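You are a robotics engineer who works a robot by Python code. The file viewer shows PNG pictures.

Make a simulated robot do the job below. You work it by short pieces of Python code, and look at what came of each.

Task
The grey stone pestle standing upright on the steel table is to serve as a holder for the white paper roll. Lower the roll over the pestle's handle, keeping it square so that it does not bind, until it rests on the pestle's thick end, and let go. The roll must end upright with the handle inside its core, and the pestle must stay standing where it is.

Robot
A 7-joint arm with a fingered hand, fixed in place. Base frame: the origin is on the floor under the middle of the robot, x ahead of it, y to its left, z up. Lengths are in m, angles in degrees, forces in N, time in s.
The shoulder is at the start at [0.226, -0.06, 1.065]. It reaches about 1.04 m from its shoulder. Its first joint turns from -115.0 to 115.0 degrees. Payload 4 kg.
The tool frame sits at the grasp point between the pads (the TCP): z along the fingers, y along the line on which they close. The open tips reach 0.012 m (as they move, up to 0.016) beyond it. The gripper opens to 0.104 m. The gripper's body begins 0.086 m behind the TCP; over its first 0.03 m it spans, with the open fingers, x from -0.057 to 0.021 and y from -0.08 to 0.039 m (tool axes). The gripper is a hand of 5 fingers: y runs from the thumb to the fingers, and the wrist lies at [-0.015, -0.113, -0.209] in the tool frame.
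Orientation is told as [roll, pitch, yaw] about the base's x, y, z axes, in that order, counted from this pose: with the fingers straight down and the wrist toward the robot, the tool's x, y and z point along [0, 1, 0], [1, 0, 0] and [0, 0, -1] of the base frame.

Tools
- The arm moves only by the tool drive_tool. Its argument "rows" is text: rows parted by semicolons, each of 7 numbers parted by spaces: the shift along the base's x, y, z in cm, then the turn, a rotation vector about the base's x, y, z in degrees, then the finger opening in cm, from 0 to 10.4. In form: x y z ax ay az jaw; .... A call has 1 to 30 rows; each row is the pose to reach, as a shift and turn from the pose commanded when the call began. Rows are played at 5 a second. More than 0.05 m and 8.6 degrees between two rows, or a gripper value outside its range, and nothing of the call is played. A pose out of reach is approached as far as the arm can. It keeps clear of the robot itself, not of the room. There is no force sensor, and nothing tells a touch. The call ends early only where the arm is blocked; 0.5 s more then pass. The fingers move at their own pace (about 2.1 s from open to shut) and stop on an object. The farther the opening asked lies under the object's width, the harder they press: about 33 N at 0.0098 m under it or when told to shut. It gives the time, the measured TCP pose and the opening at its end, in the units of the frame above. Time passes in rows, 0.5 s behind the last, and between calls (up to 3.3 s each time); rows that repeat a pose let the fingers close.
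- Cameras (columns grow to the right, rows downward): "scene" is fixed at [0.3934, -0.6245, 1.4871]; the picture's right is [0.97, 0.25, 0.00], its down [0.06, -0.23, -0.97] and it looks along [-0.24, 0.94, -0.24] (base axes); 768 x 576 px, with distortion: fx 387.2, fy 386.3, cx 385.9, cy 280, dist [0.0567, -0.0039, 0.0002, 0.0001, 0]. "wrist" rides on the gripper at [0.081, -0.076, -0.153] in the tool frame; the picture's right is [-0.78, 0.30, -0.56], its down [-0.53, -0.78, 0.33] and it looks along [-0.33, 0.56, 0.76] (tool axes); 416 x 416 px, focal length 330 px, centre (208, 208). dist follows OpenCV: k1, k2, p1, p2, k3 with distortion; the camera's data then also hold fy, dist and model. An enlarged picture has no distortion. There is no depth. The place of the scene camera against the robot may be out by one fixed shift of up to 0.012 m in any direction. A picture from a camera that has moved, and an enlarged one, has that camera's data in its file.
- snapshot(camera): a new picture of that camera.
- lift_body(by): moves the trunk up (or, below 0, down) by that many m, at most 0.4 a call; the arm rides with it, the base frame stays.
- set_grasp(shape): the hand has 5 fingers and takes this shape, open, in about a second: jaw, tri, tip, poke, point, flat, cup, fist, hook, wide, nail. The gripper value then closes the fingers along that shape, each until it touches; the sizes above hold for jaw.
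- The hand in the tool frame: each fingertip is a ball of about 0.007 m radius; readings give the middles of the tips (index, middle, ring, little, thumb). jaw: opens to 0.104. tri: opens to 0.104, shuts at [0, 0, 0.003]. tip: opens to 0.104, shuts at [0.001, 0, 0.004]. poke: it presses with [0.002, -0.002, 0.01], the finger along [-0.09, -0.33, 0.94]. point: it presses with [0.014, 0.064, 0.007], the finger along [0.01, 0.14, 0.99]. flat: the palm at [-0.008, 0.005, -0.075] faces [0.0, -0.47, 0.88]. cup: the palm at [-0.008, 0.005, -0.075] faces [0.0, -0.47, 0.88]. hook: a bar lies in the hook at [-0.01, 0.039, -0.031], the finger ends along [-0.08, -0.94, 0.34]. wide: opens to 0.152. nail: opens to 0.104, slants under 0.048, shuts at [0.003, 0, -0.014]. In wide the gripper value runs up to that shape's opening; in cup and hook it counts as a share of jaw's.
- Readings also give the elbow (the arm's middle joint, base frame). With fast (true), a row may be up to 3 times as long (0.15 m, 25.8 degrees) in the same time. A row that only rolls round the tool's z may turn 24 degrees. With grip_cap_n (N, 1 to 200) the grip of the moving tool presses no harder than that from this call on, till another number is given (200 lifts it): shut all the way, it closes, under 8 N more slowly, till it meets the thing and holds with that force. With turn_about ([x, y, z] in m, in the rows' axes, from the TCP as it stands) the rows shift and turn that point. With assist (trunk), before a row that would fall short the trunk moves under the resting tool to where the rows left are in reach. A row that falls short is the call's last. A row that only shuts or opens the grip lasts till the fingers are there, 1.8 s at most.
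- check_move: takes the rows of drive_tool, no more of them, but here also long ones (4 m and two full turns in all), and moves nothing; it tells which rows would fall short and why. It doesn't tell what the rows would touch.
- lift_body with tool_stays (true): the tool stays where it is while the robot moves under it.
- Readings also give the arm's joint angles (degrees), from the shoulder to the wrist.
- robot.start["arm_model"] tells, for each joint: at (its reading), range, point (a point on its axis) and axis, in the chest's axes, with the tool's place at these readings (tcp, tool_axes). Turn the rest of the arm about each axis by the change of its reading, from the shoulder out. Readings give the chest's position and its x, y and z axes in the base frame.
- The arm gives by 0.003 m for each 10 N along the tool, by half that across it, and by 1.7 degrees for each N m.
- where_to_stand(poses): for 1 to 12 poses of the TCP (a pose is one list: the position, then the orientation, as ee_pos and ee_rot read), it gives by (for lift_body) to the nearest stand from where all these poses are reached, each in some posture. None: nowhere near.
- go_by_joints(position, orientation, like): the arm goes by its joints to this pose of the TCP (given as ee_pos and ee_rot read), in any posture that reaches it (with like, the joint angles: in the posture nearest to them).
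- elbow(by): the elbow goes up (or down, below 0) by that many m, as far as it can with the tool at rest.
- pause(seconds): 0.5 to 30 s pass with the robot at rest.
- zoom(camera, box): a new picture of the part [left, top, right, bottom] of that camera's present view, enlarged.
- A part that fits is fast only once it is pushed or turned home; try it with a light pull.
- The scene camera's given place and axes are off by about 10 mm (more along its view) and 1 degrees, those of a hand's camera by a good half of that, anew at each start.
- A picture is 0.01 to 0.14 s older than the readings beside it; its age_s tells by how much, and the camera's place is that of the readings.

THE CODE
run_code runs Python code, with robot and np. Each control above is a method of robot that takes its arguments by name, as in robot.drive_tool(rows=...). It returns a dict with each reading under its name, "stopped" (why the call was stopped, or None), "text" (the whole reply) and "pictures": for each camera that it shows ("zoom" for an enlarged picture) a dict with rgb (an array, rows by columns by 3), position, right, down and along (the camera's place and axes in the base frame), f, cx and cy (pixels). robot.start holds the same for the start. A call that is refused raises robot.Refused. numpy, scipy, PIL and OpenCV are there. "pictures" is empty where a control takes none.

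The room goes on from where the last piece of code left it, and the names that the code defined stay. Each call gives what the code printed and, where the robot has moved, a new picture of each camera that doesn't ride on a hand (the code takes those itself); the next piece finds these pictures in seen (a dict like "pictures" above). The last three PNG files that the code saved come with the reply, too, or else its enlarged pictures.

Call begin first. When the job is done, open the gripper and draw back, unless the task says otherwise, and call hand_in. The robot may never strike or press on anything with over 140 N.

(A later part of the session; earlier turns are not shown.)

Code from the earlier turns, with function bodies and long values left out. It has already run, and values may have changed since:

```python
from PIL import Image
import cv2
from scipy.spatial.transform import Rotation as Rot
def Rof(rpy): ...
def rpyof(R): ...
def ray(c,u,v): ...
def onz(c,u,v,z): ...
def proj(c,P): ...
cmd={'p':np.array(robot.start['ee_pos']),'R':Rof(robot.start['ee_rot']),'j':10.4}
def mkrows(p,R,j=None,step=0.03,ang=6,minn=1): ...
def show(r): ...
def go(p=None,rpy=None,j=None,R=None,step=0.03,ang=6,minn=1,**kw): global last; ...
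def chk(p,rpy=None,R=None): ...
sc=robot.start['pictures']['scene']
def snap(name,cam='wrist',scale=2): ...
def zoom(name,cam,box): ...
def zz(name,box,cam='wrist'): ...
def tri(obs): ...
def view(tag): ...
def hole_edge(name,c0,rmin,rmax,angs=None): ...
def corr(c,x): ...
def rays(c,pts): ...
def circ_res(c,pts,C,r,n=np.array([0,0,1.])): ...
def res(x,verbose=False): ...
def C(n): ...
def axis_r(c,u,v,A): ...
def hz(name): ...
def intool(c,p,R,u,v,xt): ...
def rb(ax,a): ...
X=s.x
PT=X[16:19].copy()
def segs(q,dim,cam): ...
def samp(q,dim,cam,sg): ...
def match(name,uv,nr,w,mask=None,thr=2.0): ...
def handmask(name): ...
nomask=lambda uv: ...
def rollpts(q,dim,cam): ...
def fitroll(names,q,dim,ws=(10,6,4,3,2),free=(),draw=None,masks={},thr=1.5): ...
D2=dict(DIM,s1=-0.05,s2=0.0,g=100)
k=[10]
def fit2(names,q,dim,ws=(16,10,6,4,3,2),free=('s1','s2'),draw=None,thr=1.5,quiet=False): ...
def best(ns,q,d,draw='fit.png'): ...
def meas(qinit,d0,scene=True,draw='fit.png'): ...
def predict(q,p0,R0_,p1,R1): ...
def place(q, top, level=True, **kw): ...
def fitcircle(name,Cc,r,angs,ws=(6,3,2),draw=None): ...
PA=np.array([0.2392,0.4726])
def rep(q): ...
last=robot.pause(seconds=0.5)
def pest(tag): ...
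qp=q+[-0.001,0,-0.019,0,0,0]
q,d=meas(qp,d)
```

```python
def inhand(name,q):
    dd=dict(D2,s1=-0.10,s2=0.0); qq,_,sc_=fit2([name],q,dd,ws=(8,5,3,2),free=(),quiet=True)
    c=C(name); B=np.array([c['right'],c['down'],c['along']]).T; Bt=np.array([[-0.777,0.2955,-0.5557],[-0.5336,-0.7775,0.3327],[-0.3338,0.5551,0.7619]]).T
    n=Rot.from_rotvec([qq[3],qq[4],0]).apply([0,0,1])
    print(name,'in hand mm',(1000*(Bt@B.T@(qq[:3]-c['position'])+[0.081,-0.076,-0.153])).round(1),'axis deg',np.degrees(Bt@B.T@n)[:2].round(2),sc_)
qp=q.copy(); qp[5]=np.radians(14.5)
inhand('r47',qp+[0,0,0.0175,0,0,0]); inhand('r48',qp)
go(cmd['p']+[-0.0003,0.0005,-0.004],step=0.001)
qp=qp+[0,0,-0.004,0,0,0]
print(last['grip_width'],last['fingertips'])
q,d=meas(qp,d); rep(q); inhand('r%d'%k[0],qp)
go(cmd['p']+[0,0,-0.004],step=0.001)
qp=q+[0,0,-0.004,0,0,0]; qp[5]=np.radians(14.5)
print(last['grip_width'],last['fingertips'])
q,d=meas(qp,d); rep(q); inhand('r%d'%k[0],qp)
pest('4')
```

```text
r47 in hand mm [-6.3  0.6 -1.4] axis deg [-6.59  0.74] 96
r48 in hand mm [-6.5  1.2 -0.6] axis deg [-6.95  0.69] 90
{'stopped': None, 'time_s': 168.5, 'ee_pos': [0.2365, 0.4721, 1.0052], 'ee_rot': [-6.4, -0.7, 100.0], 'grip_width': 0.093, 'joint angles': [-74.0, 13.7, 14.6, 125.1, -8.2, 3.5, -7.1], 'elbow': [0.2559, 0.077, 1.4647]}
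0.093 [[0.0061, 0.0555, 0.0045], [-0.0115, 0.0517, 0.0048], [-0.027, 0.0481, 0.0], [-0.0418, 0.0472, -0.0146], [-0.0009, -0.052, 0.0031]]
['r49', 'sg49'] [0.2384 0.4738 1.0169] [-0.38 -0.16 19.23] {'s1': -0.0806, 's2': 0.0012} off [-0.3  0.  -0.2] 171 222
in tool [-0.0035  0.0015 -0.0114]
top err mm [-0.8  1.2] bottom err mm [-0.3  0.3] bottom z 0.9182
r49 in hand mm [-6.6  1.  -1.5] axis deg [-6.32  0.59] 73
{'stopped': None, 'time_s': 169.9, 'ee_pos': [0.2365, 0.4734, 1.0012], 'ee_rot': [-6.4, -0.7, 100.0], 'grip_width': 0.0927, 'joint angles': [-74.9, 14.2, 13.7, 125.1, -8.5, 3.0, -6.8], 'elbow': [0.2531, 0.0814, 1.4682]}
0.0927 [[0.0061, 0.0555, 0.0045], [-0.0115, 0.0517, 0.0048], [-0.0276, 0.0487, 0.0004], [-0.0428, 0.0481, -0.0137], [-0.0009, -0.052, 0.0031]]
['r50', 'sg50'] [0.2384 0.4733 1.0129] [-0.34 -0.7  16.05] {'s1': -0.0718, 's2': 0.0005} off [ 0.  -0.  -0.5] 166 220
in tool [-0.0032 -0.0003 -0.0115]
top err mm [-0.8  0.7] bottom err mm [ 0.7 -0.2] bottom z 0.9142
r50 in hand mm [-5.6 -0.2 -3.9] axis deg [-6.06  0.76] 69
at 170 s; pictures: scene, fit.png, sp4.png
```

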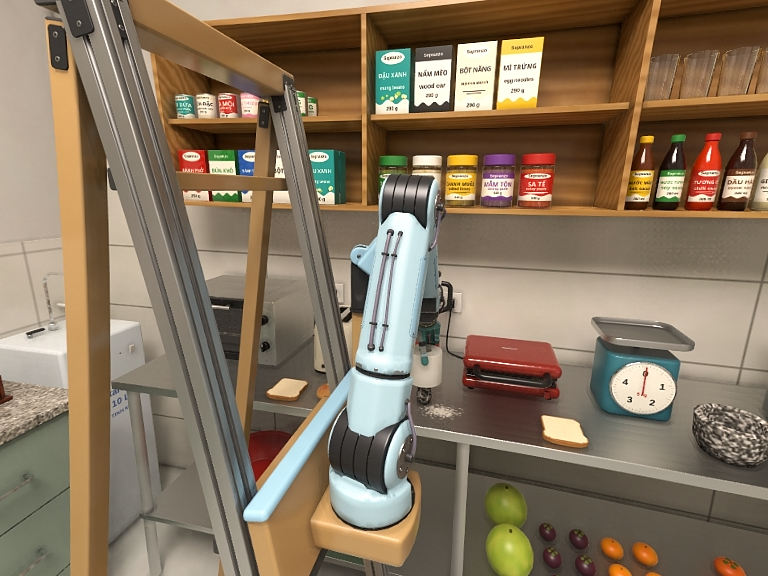

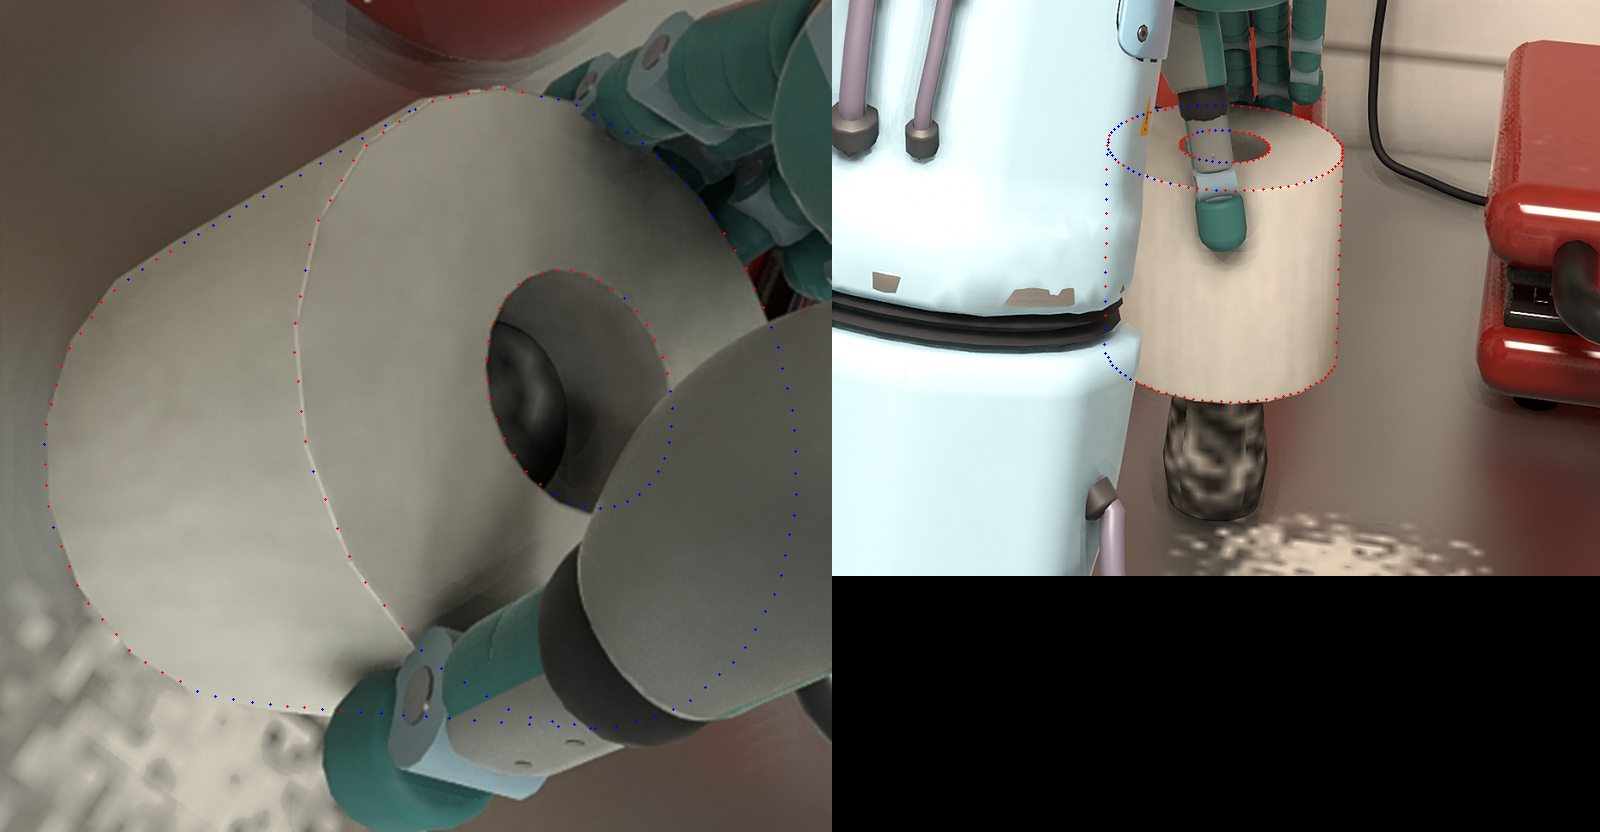

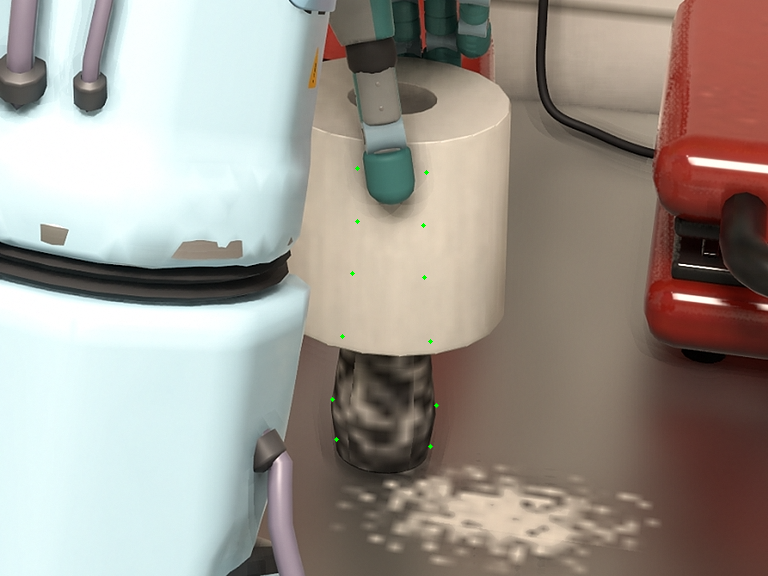

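```python
print(cmd['p'])
go(cmd['p']+[0,0,0.002],step=0.001)
qp=q.copy(); qp[5]=np.radians(14.5)
q,d=meas(qp,d,draw=None); rep(q)
go(j=10.8,minn=4); print(last['fingertips'])
qp=q.copy(); qp[5]=np.radians(14.5)
q,d=meas(qp,dict(d,s1=-0.02),draw='fitA.png'); rep(q)
pest('5')
```

```text
[0.2371 0.4723 0.998 ]
{'stopped': None, 'time_s': 170.9, 'ee_pos': [0.2368, 0.473, 1.0009], 'ee_rot': [-6.3, -0.6, 100.0], 'grip_width': 0.0951, 'joint angles': [-74.4, 14.2, 14.2, 125.1, -8.4, 3.1, -6.9], 'elbow': [0.254, 0.0789, 1.4658]}
['r51', 'sg51'] [0.2385 0.4729 1.0119] [ 0.1  -0.49 17.55] {'s1': -0.061, 's2': 0.0021} off [ 0.1  0.1 -0.3] 156 227
in tool [-0.0029 -0.0003 -0.0107]
top err mm [-0.7  0.3] bottom err mm [0.4 0.2] bottom z 0.9132
{'stopped': None, 'time_s': 172.6, 'ee_pos': [0.2363, 0.4723, 0.9991], 'ee_rot': [-6.3, -0.6, 99.9], 'grip_width': 0.1077, 'joint angles': [-74.9, 14.2, 13.7, 125.3, -8.5, 2.9, -6.8], 'elbow': [0.253, 0.0803, 1.4685]}
[[0.0059, 0.0611, 0.0007], [-0.0107, 0.0603, 0.0034], [-0.0279, 0.0615, 0.0005], [-0.0433, 0.0572, -0.0196], [0.0008, -0.0616, 0.0012]]
['r52', 'sg52'] [0.2385 0.4707 1.011 ] [-0.39 -0.11 14.12] {'s1': -0.0163, 's2': -0.0021} off [-0.2 -0.1 -0.1] 118 148
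in tool [-0.0032 -0.0018 -0.0116]
top err mm [-0.7 -1.9] bottom err mm [-0.3 -2.8] bottom z 0.9122
at 173 s; pictures: scene, fitA.png, sp5.png
```

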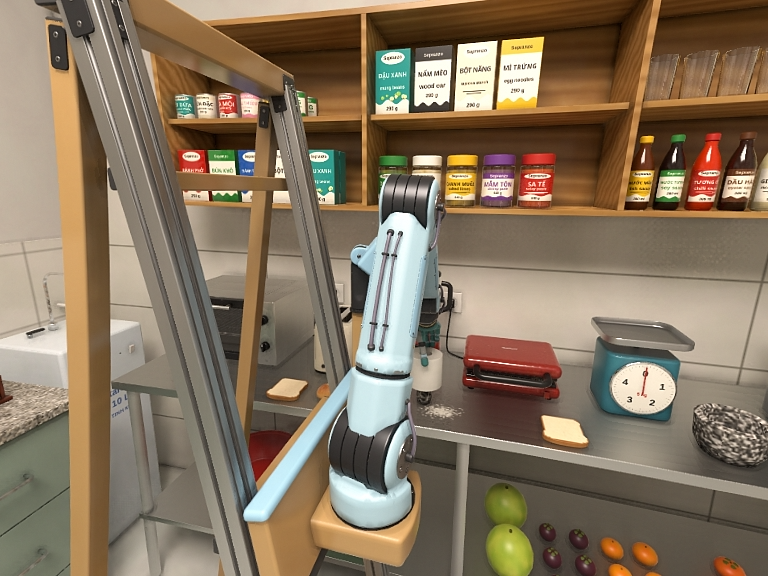

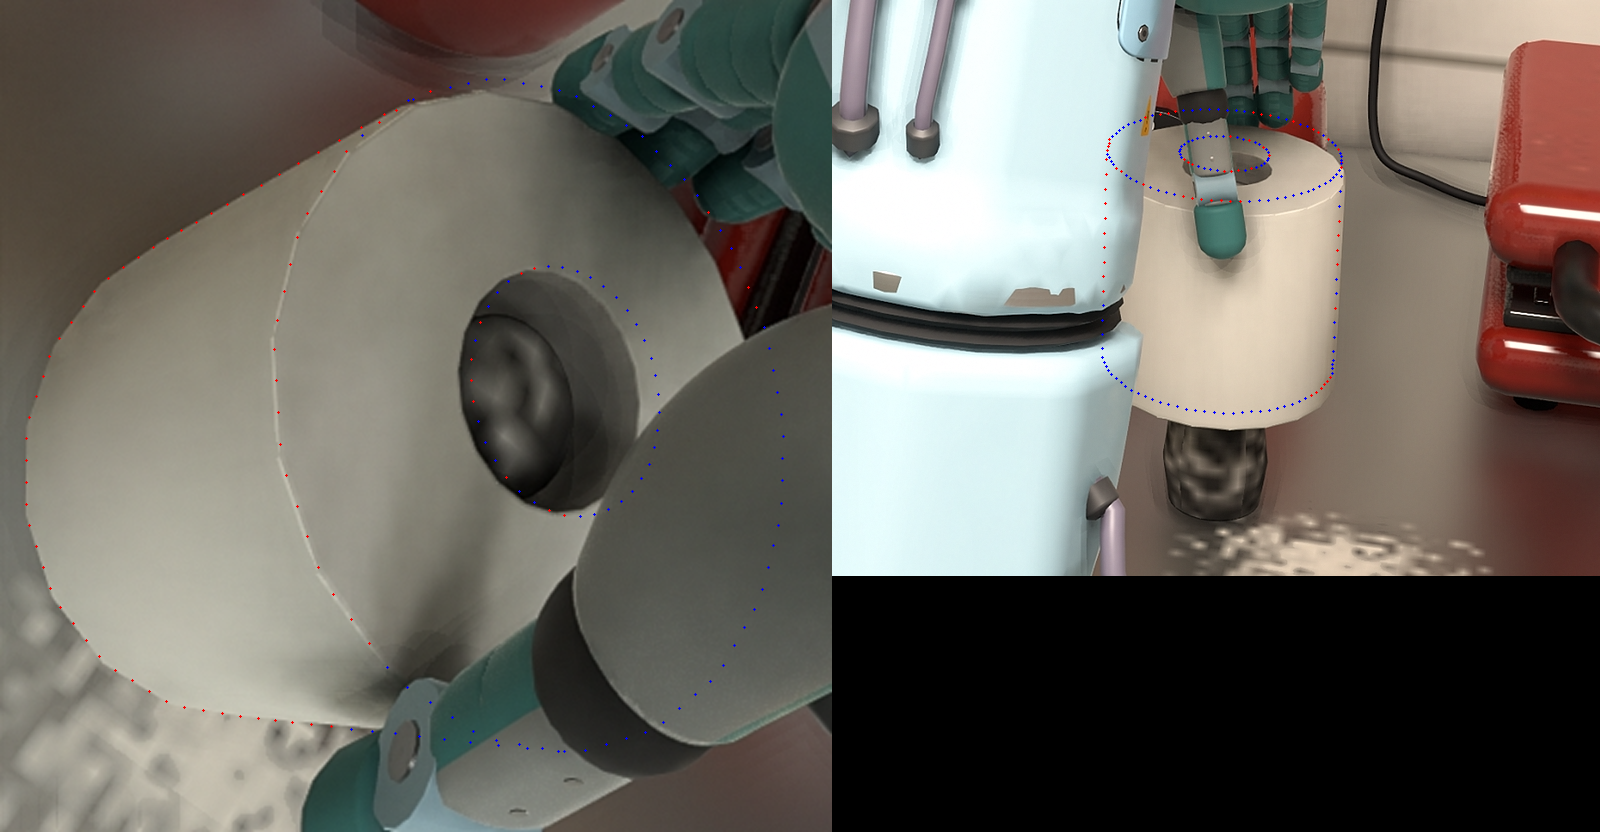

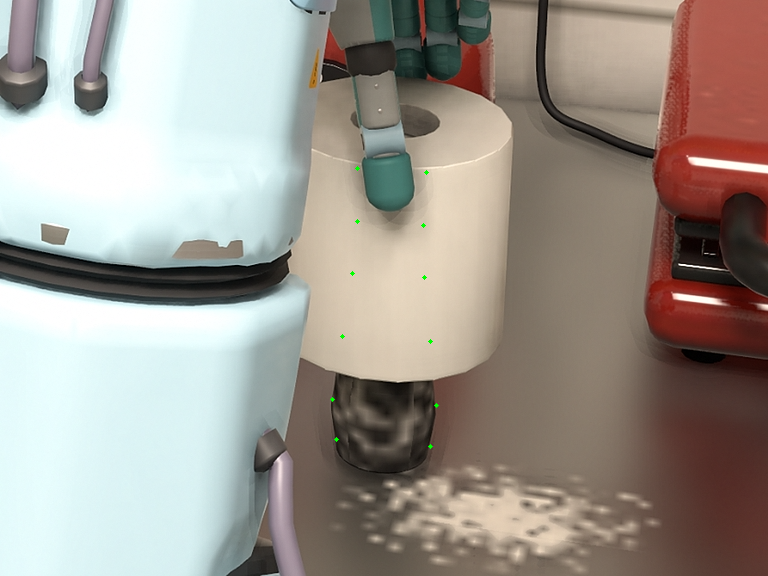

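```python
go(j=13.0,minn=4)
go(cmd['p']+[0,0,0.06],step=0.008)
last=robot.pause(seconds=2)
qp=np.r_[PA,0.999,0,0,np.radians(14.5)]
q,d=meas(qp,dict(d,s1=0.0),draw='fitA.png'); rep(q)
pest('6')
```

```text
{'stopped': None, 'time_s': 174.0, 'ee_pos': [0.2363, 0.4723, 0.9991], 'ee_rot': [-6.3, -0.6, 99.9], 'grip_width': 0.1286, 'joint angles': [-74.9, 14.2, 13.7, 125.3, -8.4, 2.9, -6.8], 'elbow': [0.253, 0.0803, 1.4685]}
{'stopped': None, 'time_s': 176.2, 'ee_pos': [0.2385, 0.4726, 1.0611], 'ee_rot': [-6.4, -0.7, 100.1], 'grip_width': 0.1286, 'joint angles': [-62.0, 9.4, 27.3, 121.1, -7.8, 12.6, -7.6], 'elbow': [0.2572, 0.0402, 1.4777]}
['r53', 'sg53'] [0.2398 0.475  1.0028] [-1.2   0.45 15.25] {'s1': 0.0029, 's2': 0.0014} off [-0.   0.2  0.3] 251 285
in tool [0.0044 0.0014 0.0584]
top err mm [0.6 2.4] bottom err mm [0.1 0.1] bottom z 0.9041
at 178 s; pictures: scene, fitA.png, sp6.png
```

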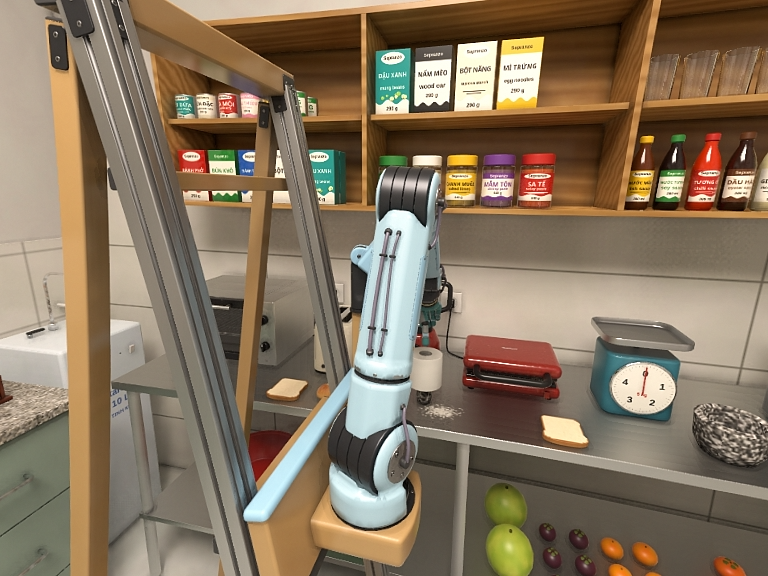

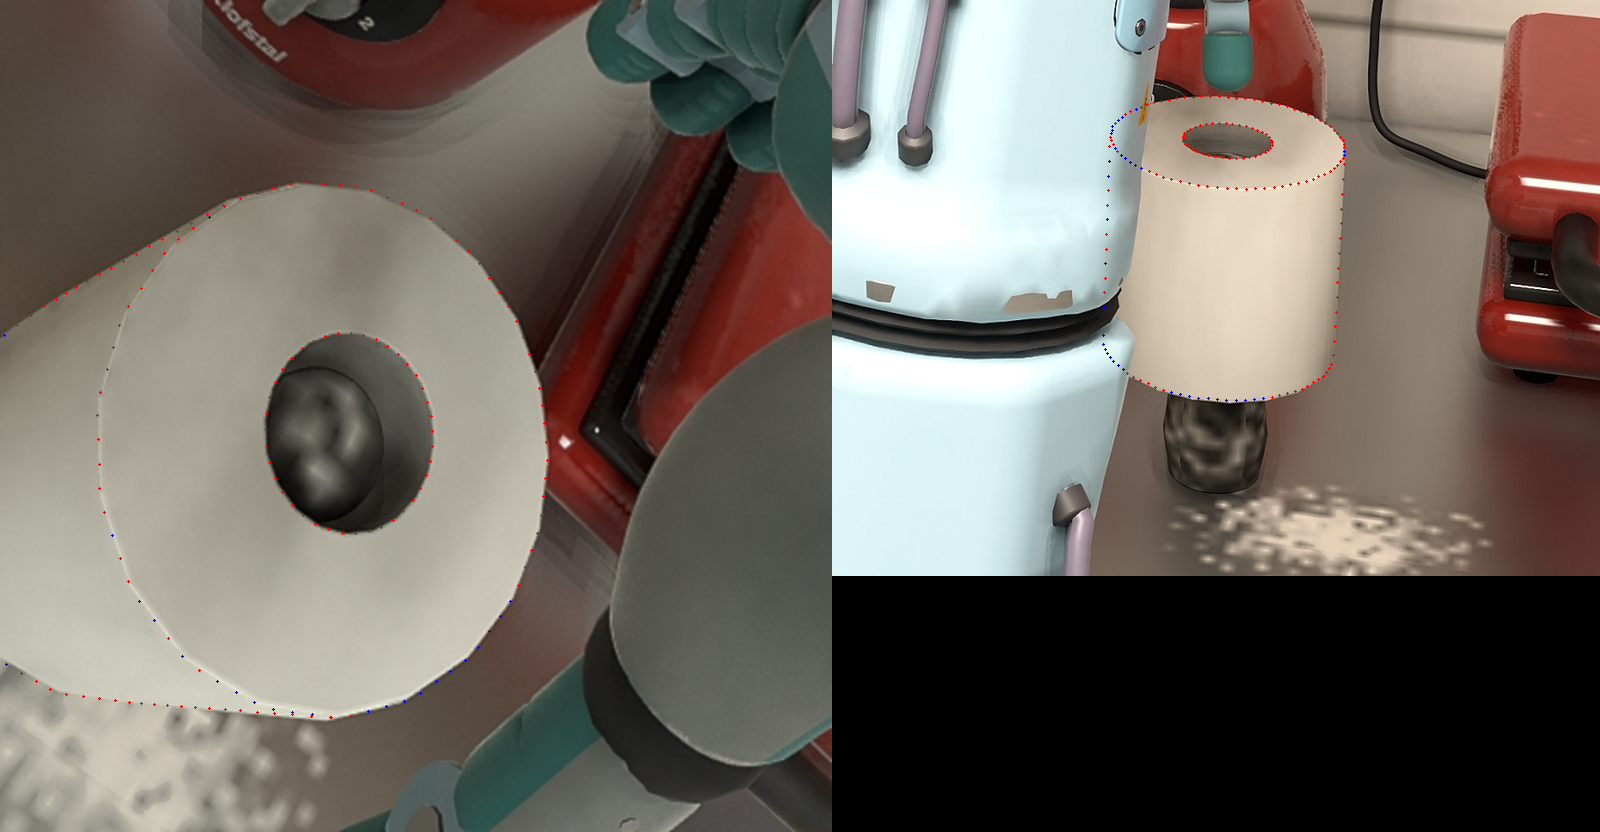

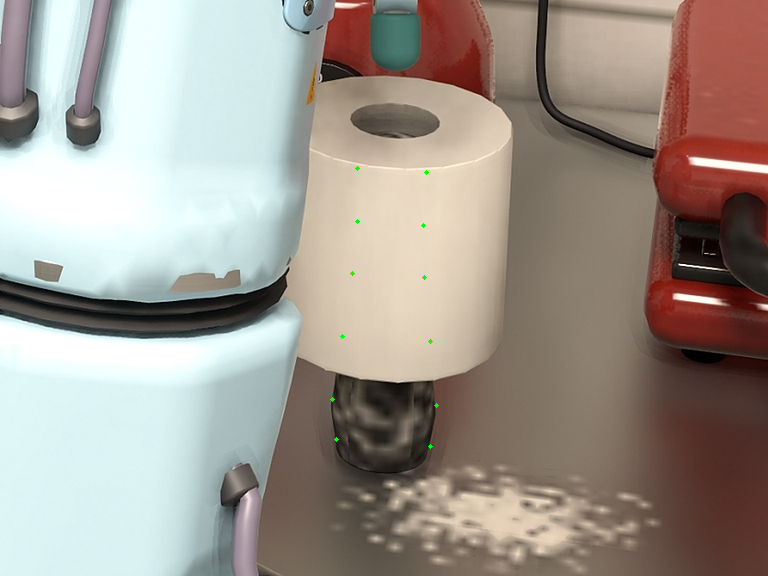

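```python
go([0.25,0.45,1.15],[0,0,100],step=0.02)
go([0.38,0.32,1.17],[0,0,90],step=0.025)
last=robot.pause(seconds=5)
zz('rf',[0,70,160,230]); zz('sf',[375,335,487,419],'scene')
nm=fit2(['rf','sf'],q,d,ws=(6,4,3,2)); rep(nm[0])
print(fitcircle('rf',PT,0.016,np.arange(-30,120,5),ws=(4,3,2)))
snap('wf')
```

```text
{'stopped': None, 'time_s': 179.8, 'ee_pos': [0.2482, 0.4488, 1.1499], 'ee_rot': [0.1, -0.1, 100.3], 'grip_width': 0.1286, 'joint angles': [-44.6, 1.2, 37.9, 115.1, 20.6, 29.9, -32.8], 'elbow': [0.2352, -0.0129, 1.4889]}
{'stopped': None, 'time_s': 181.9, 'ee_pos': [0.3804, 0.3204, 1.1708], 'ee_rot': [0.0, 0.0, 89.9], 'grip_width': 0.1286, 'joint angles': [-35.7, -12.5, 18.6, 124.4, 37.8, 41.9, -58.1], 'elbow': [0.1748, -0.0831, 1.4873]}
['rf', 'sf'] [0.2374 0.4763 1.0021] [-1.12  0.06 14.62] {'s1': -0.0002, 's2': 0.0046} off [-1.6  0.1  0.2] 306 345
top err mm [-1.8  3.7] bottom err mm [-1.7  1.4] bottom z 0.9034
(array([0.2371, 0.4745, 0.9904]), np.float64(0.05356114454685117))
at 187 s; pictures: scene, rf.png, sf.png, wf.png
```

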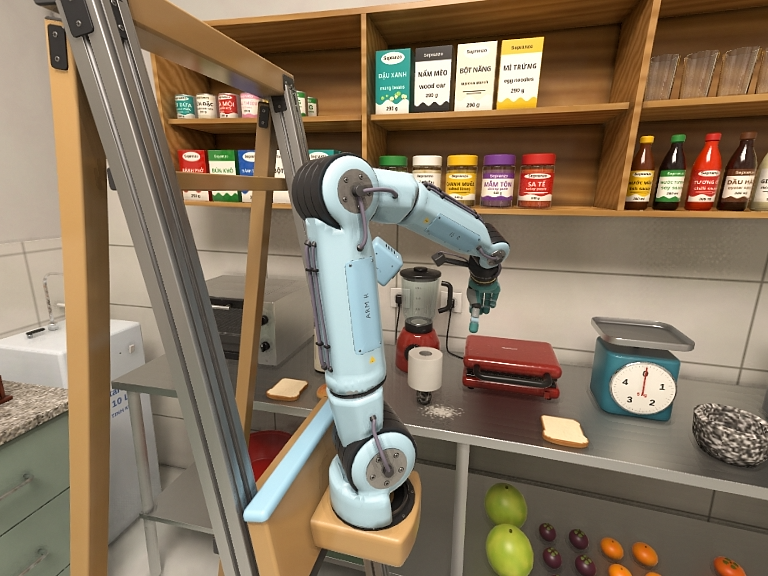

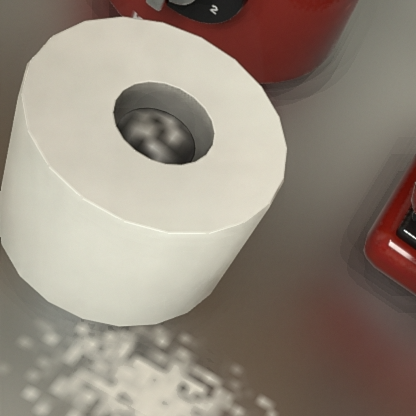

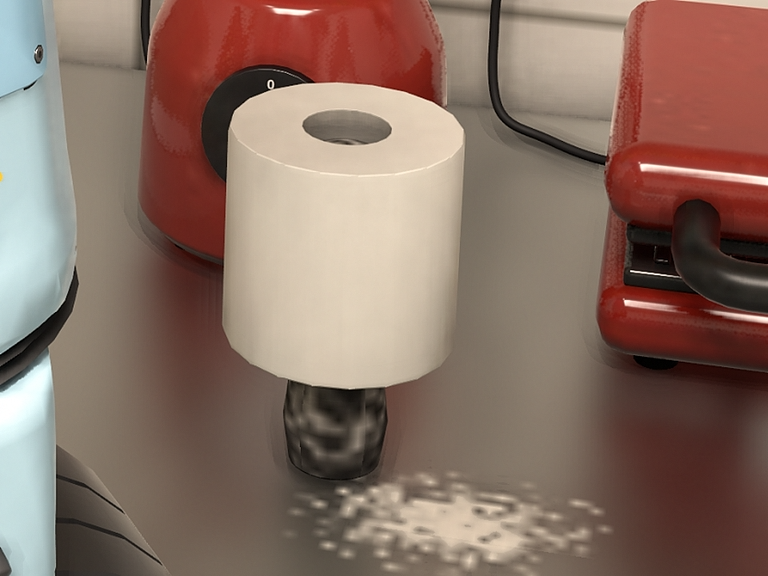

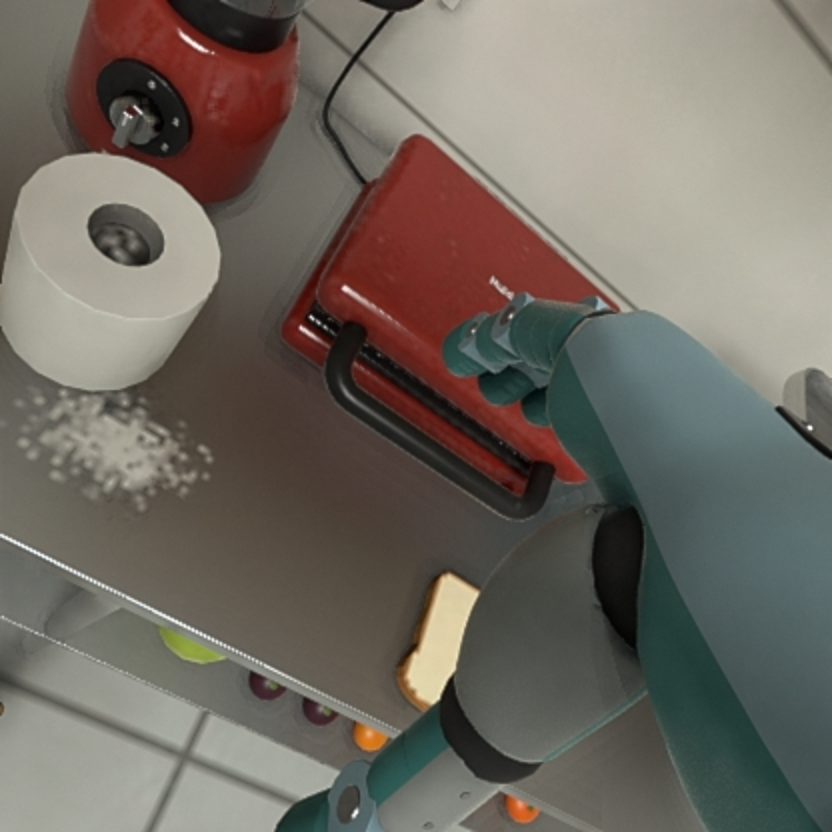

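Request:
hand_in()

```text
Handed in.
```

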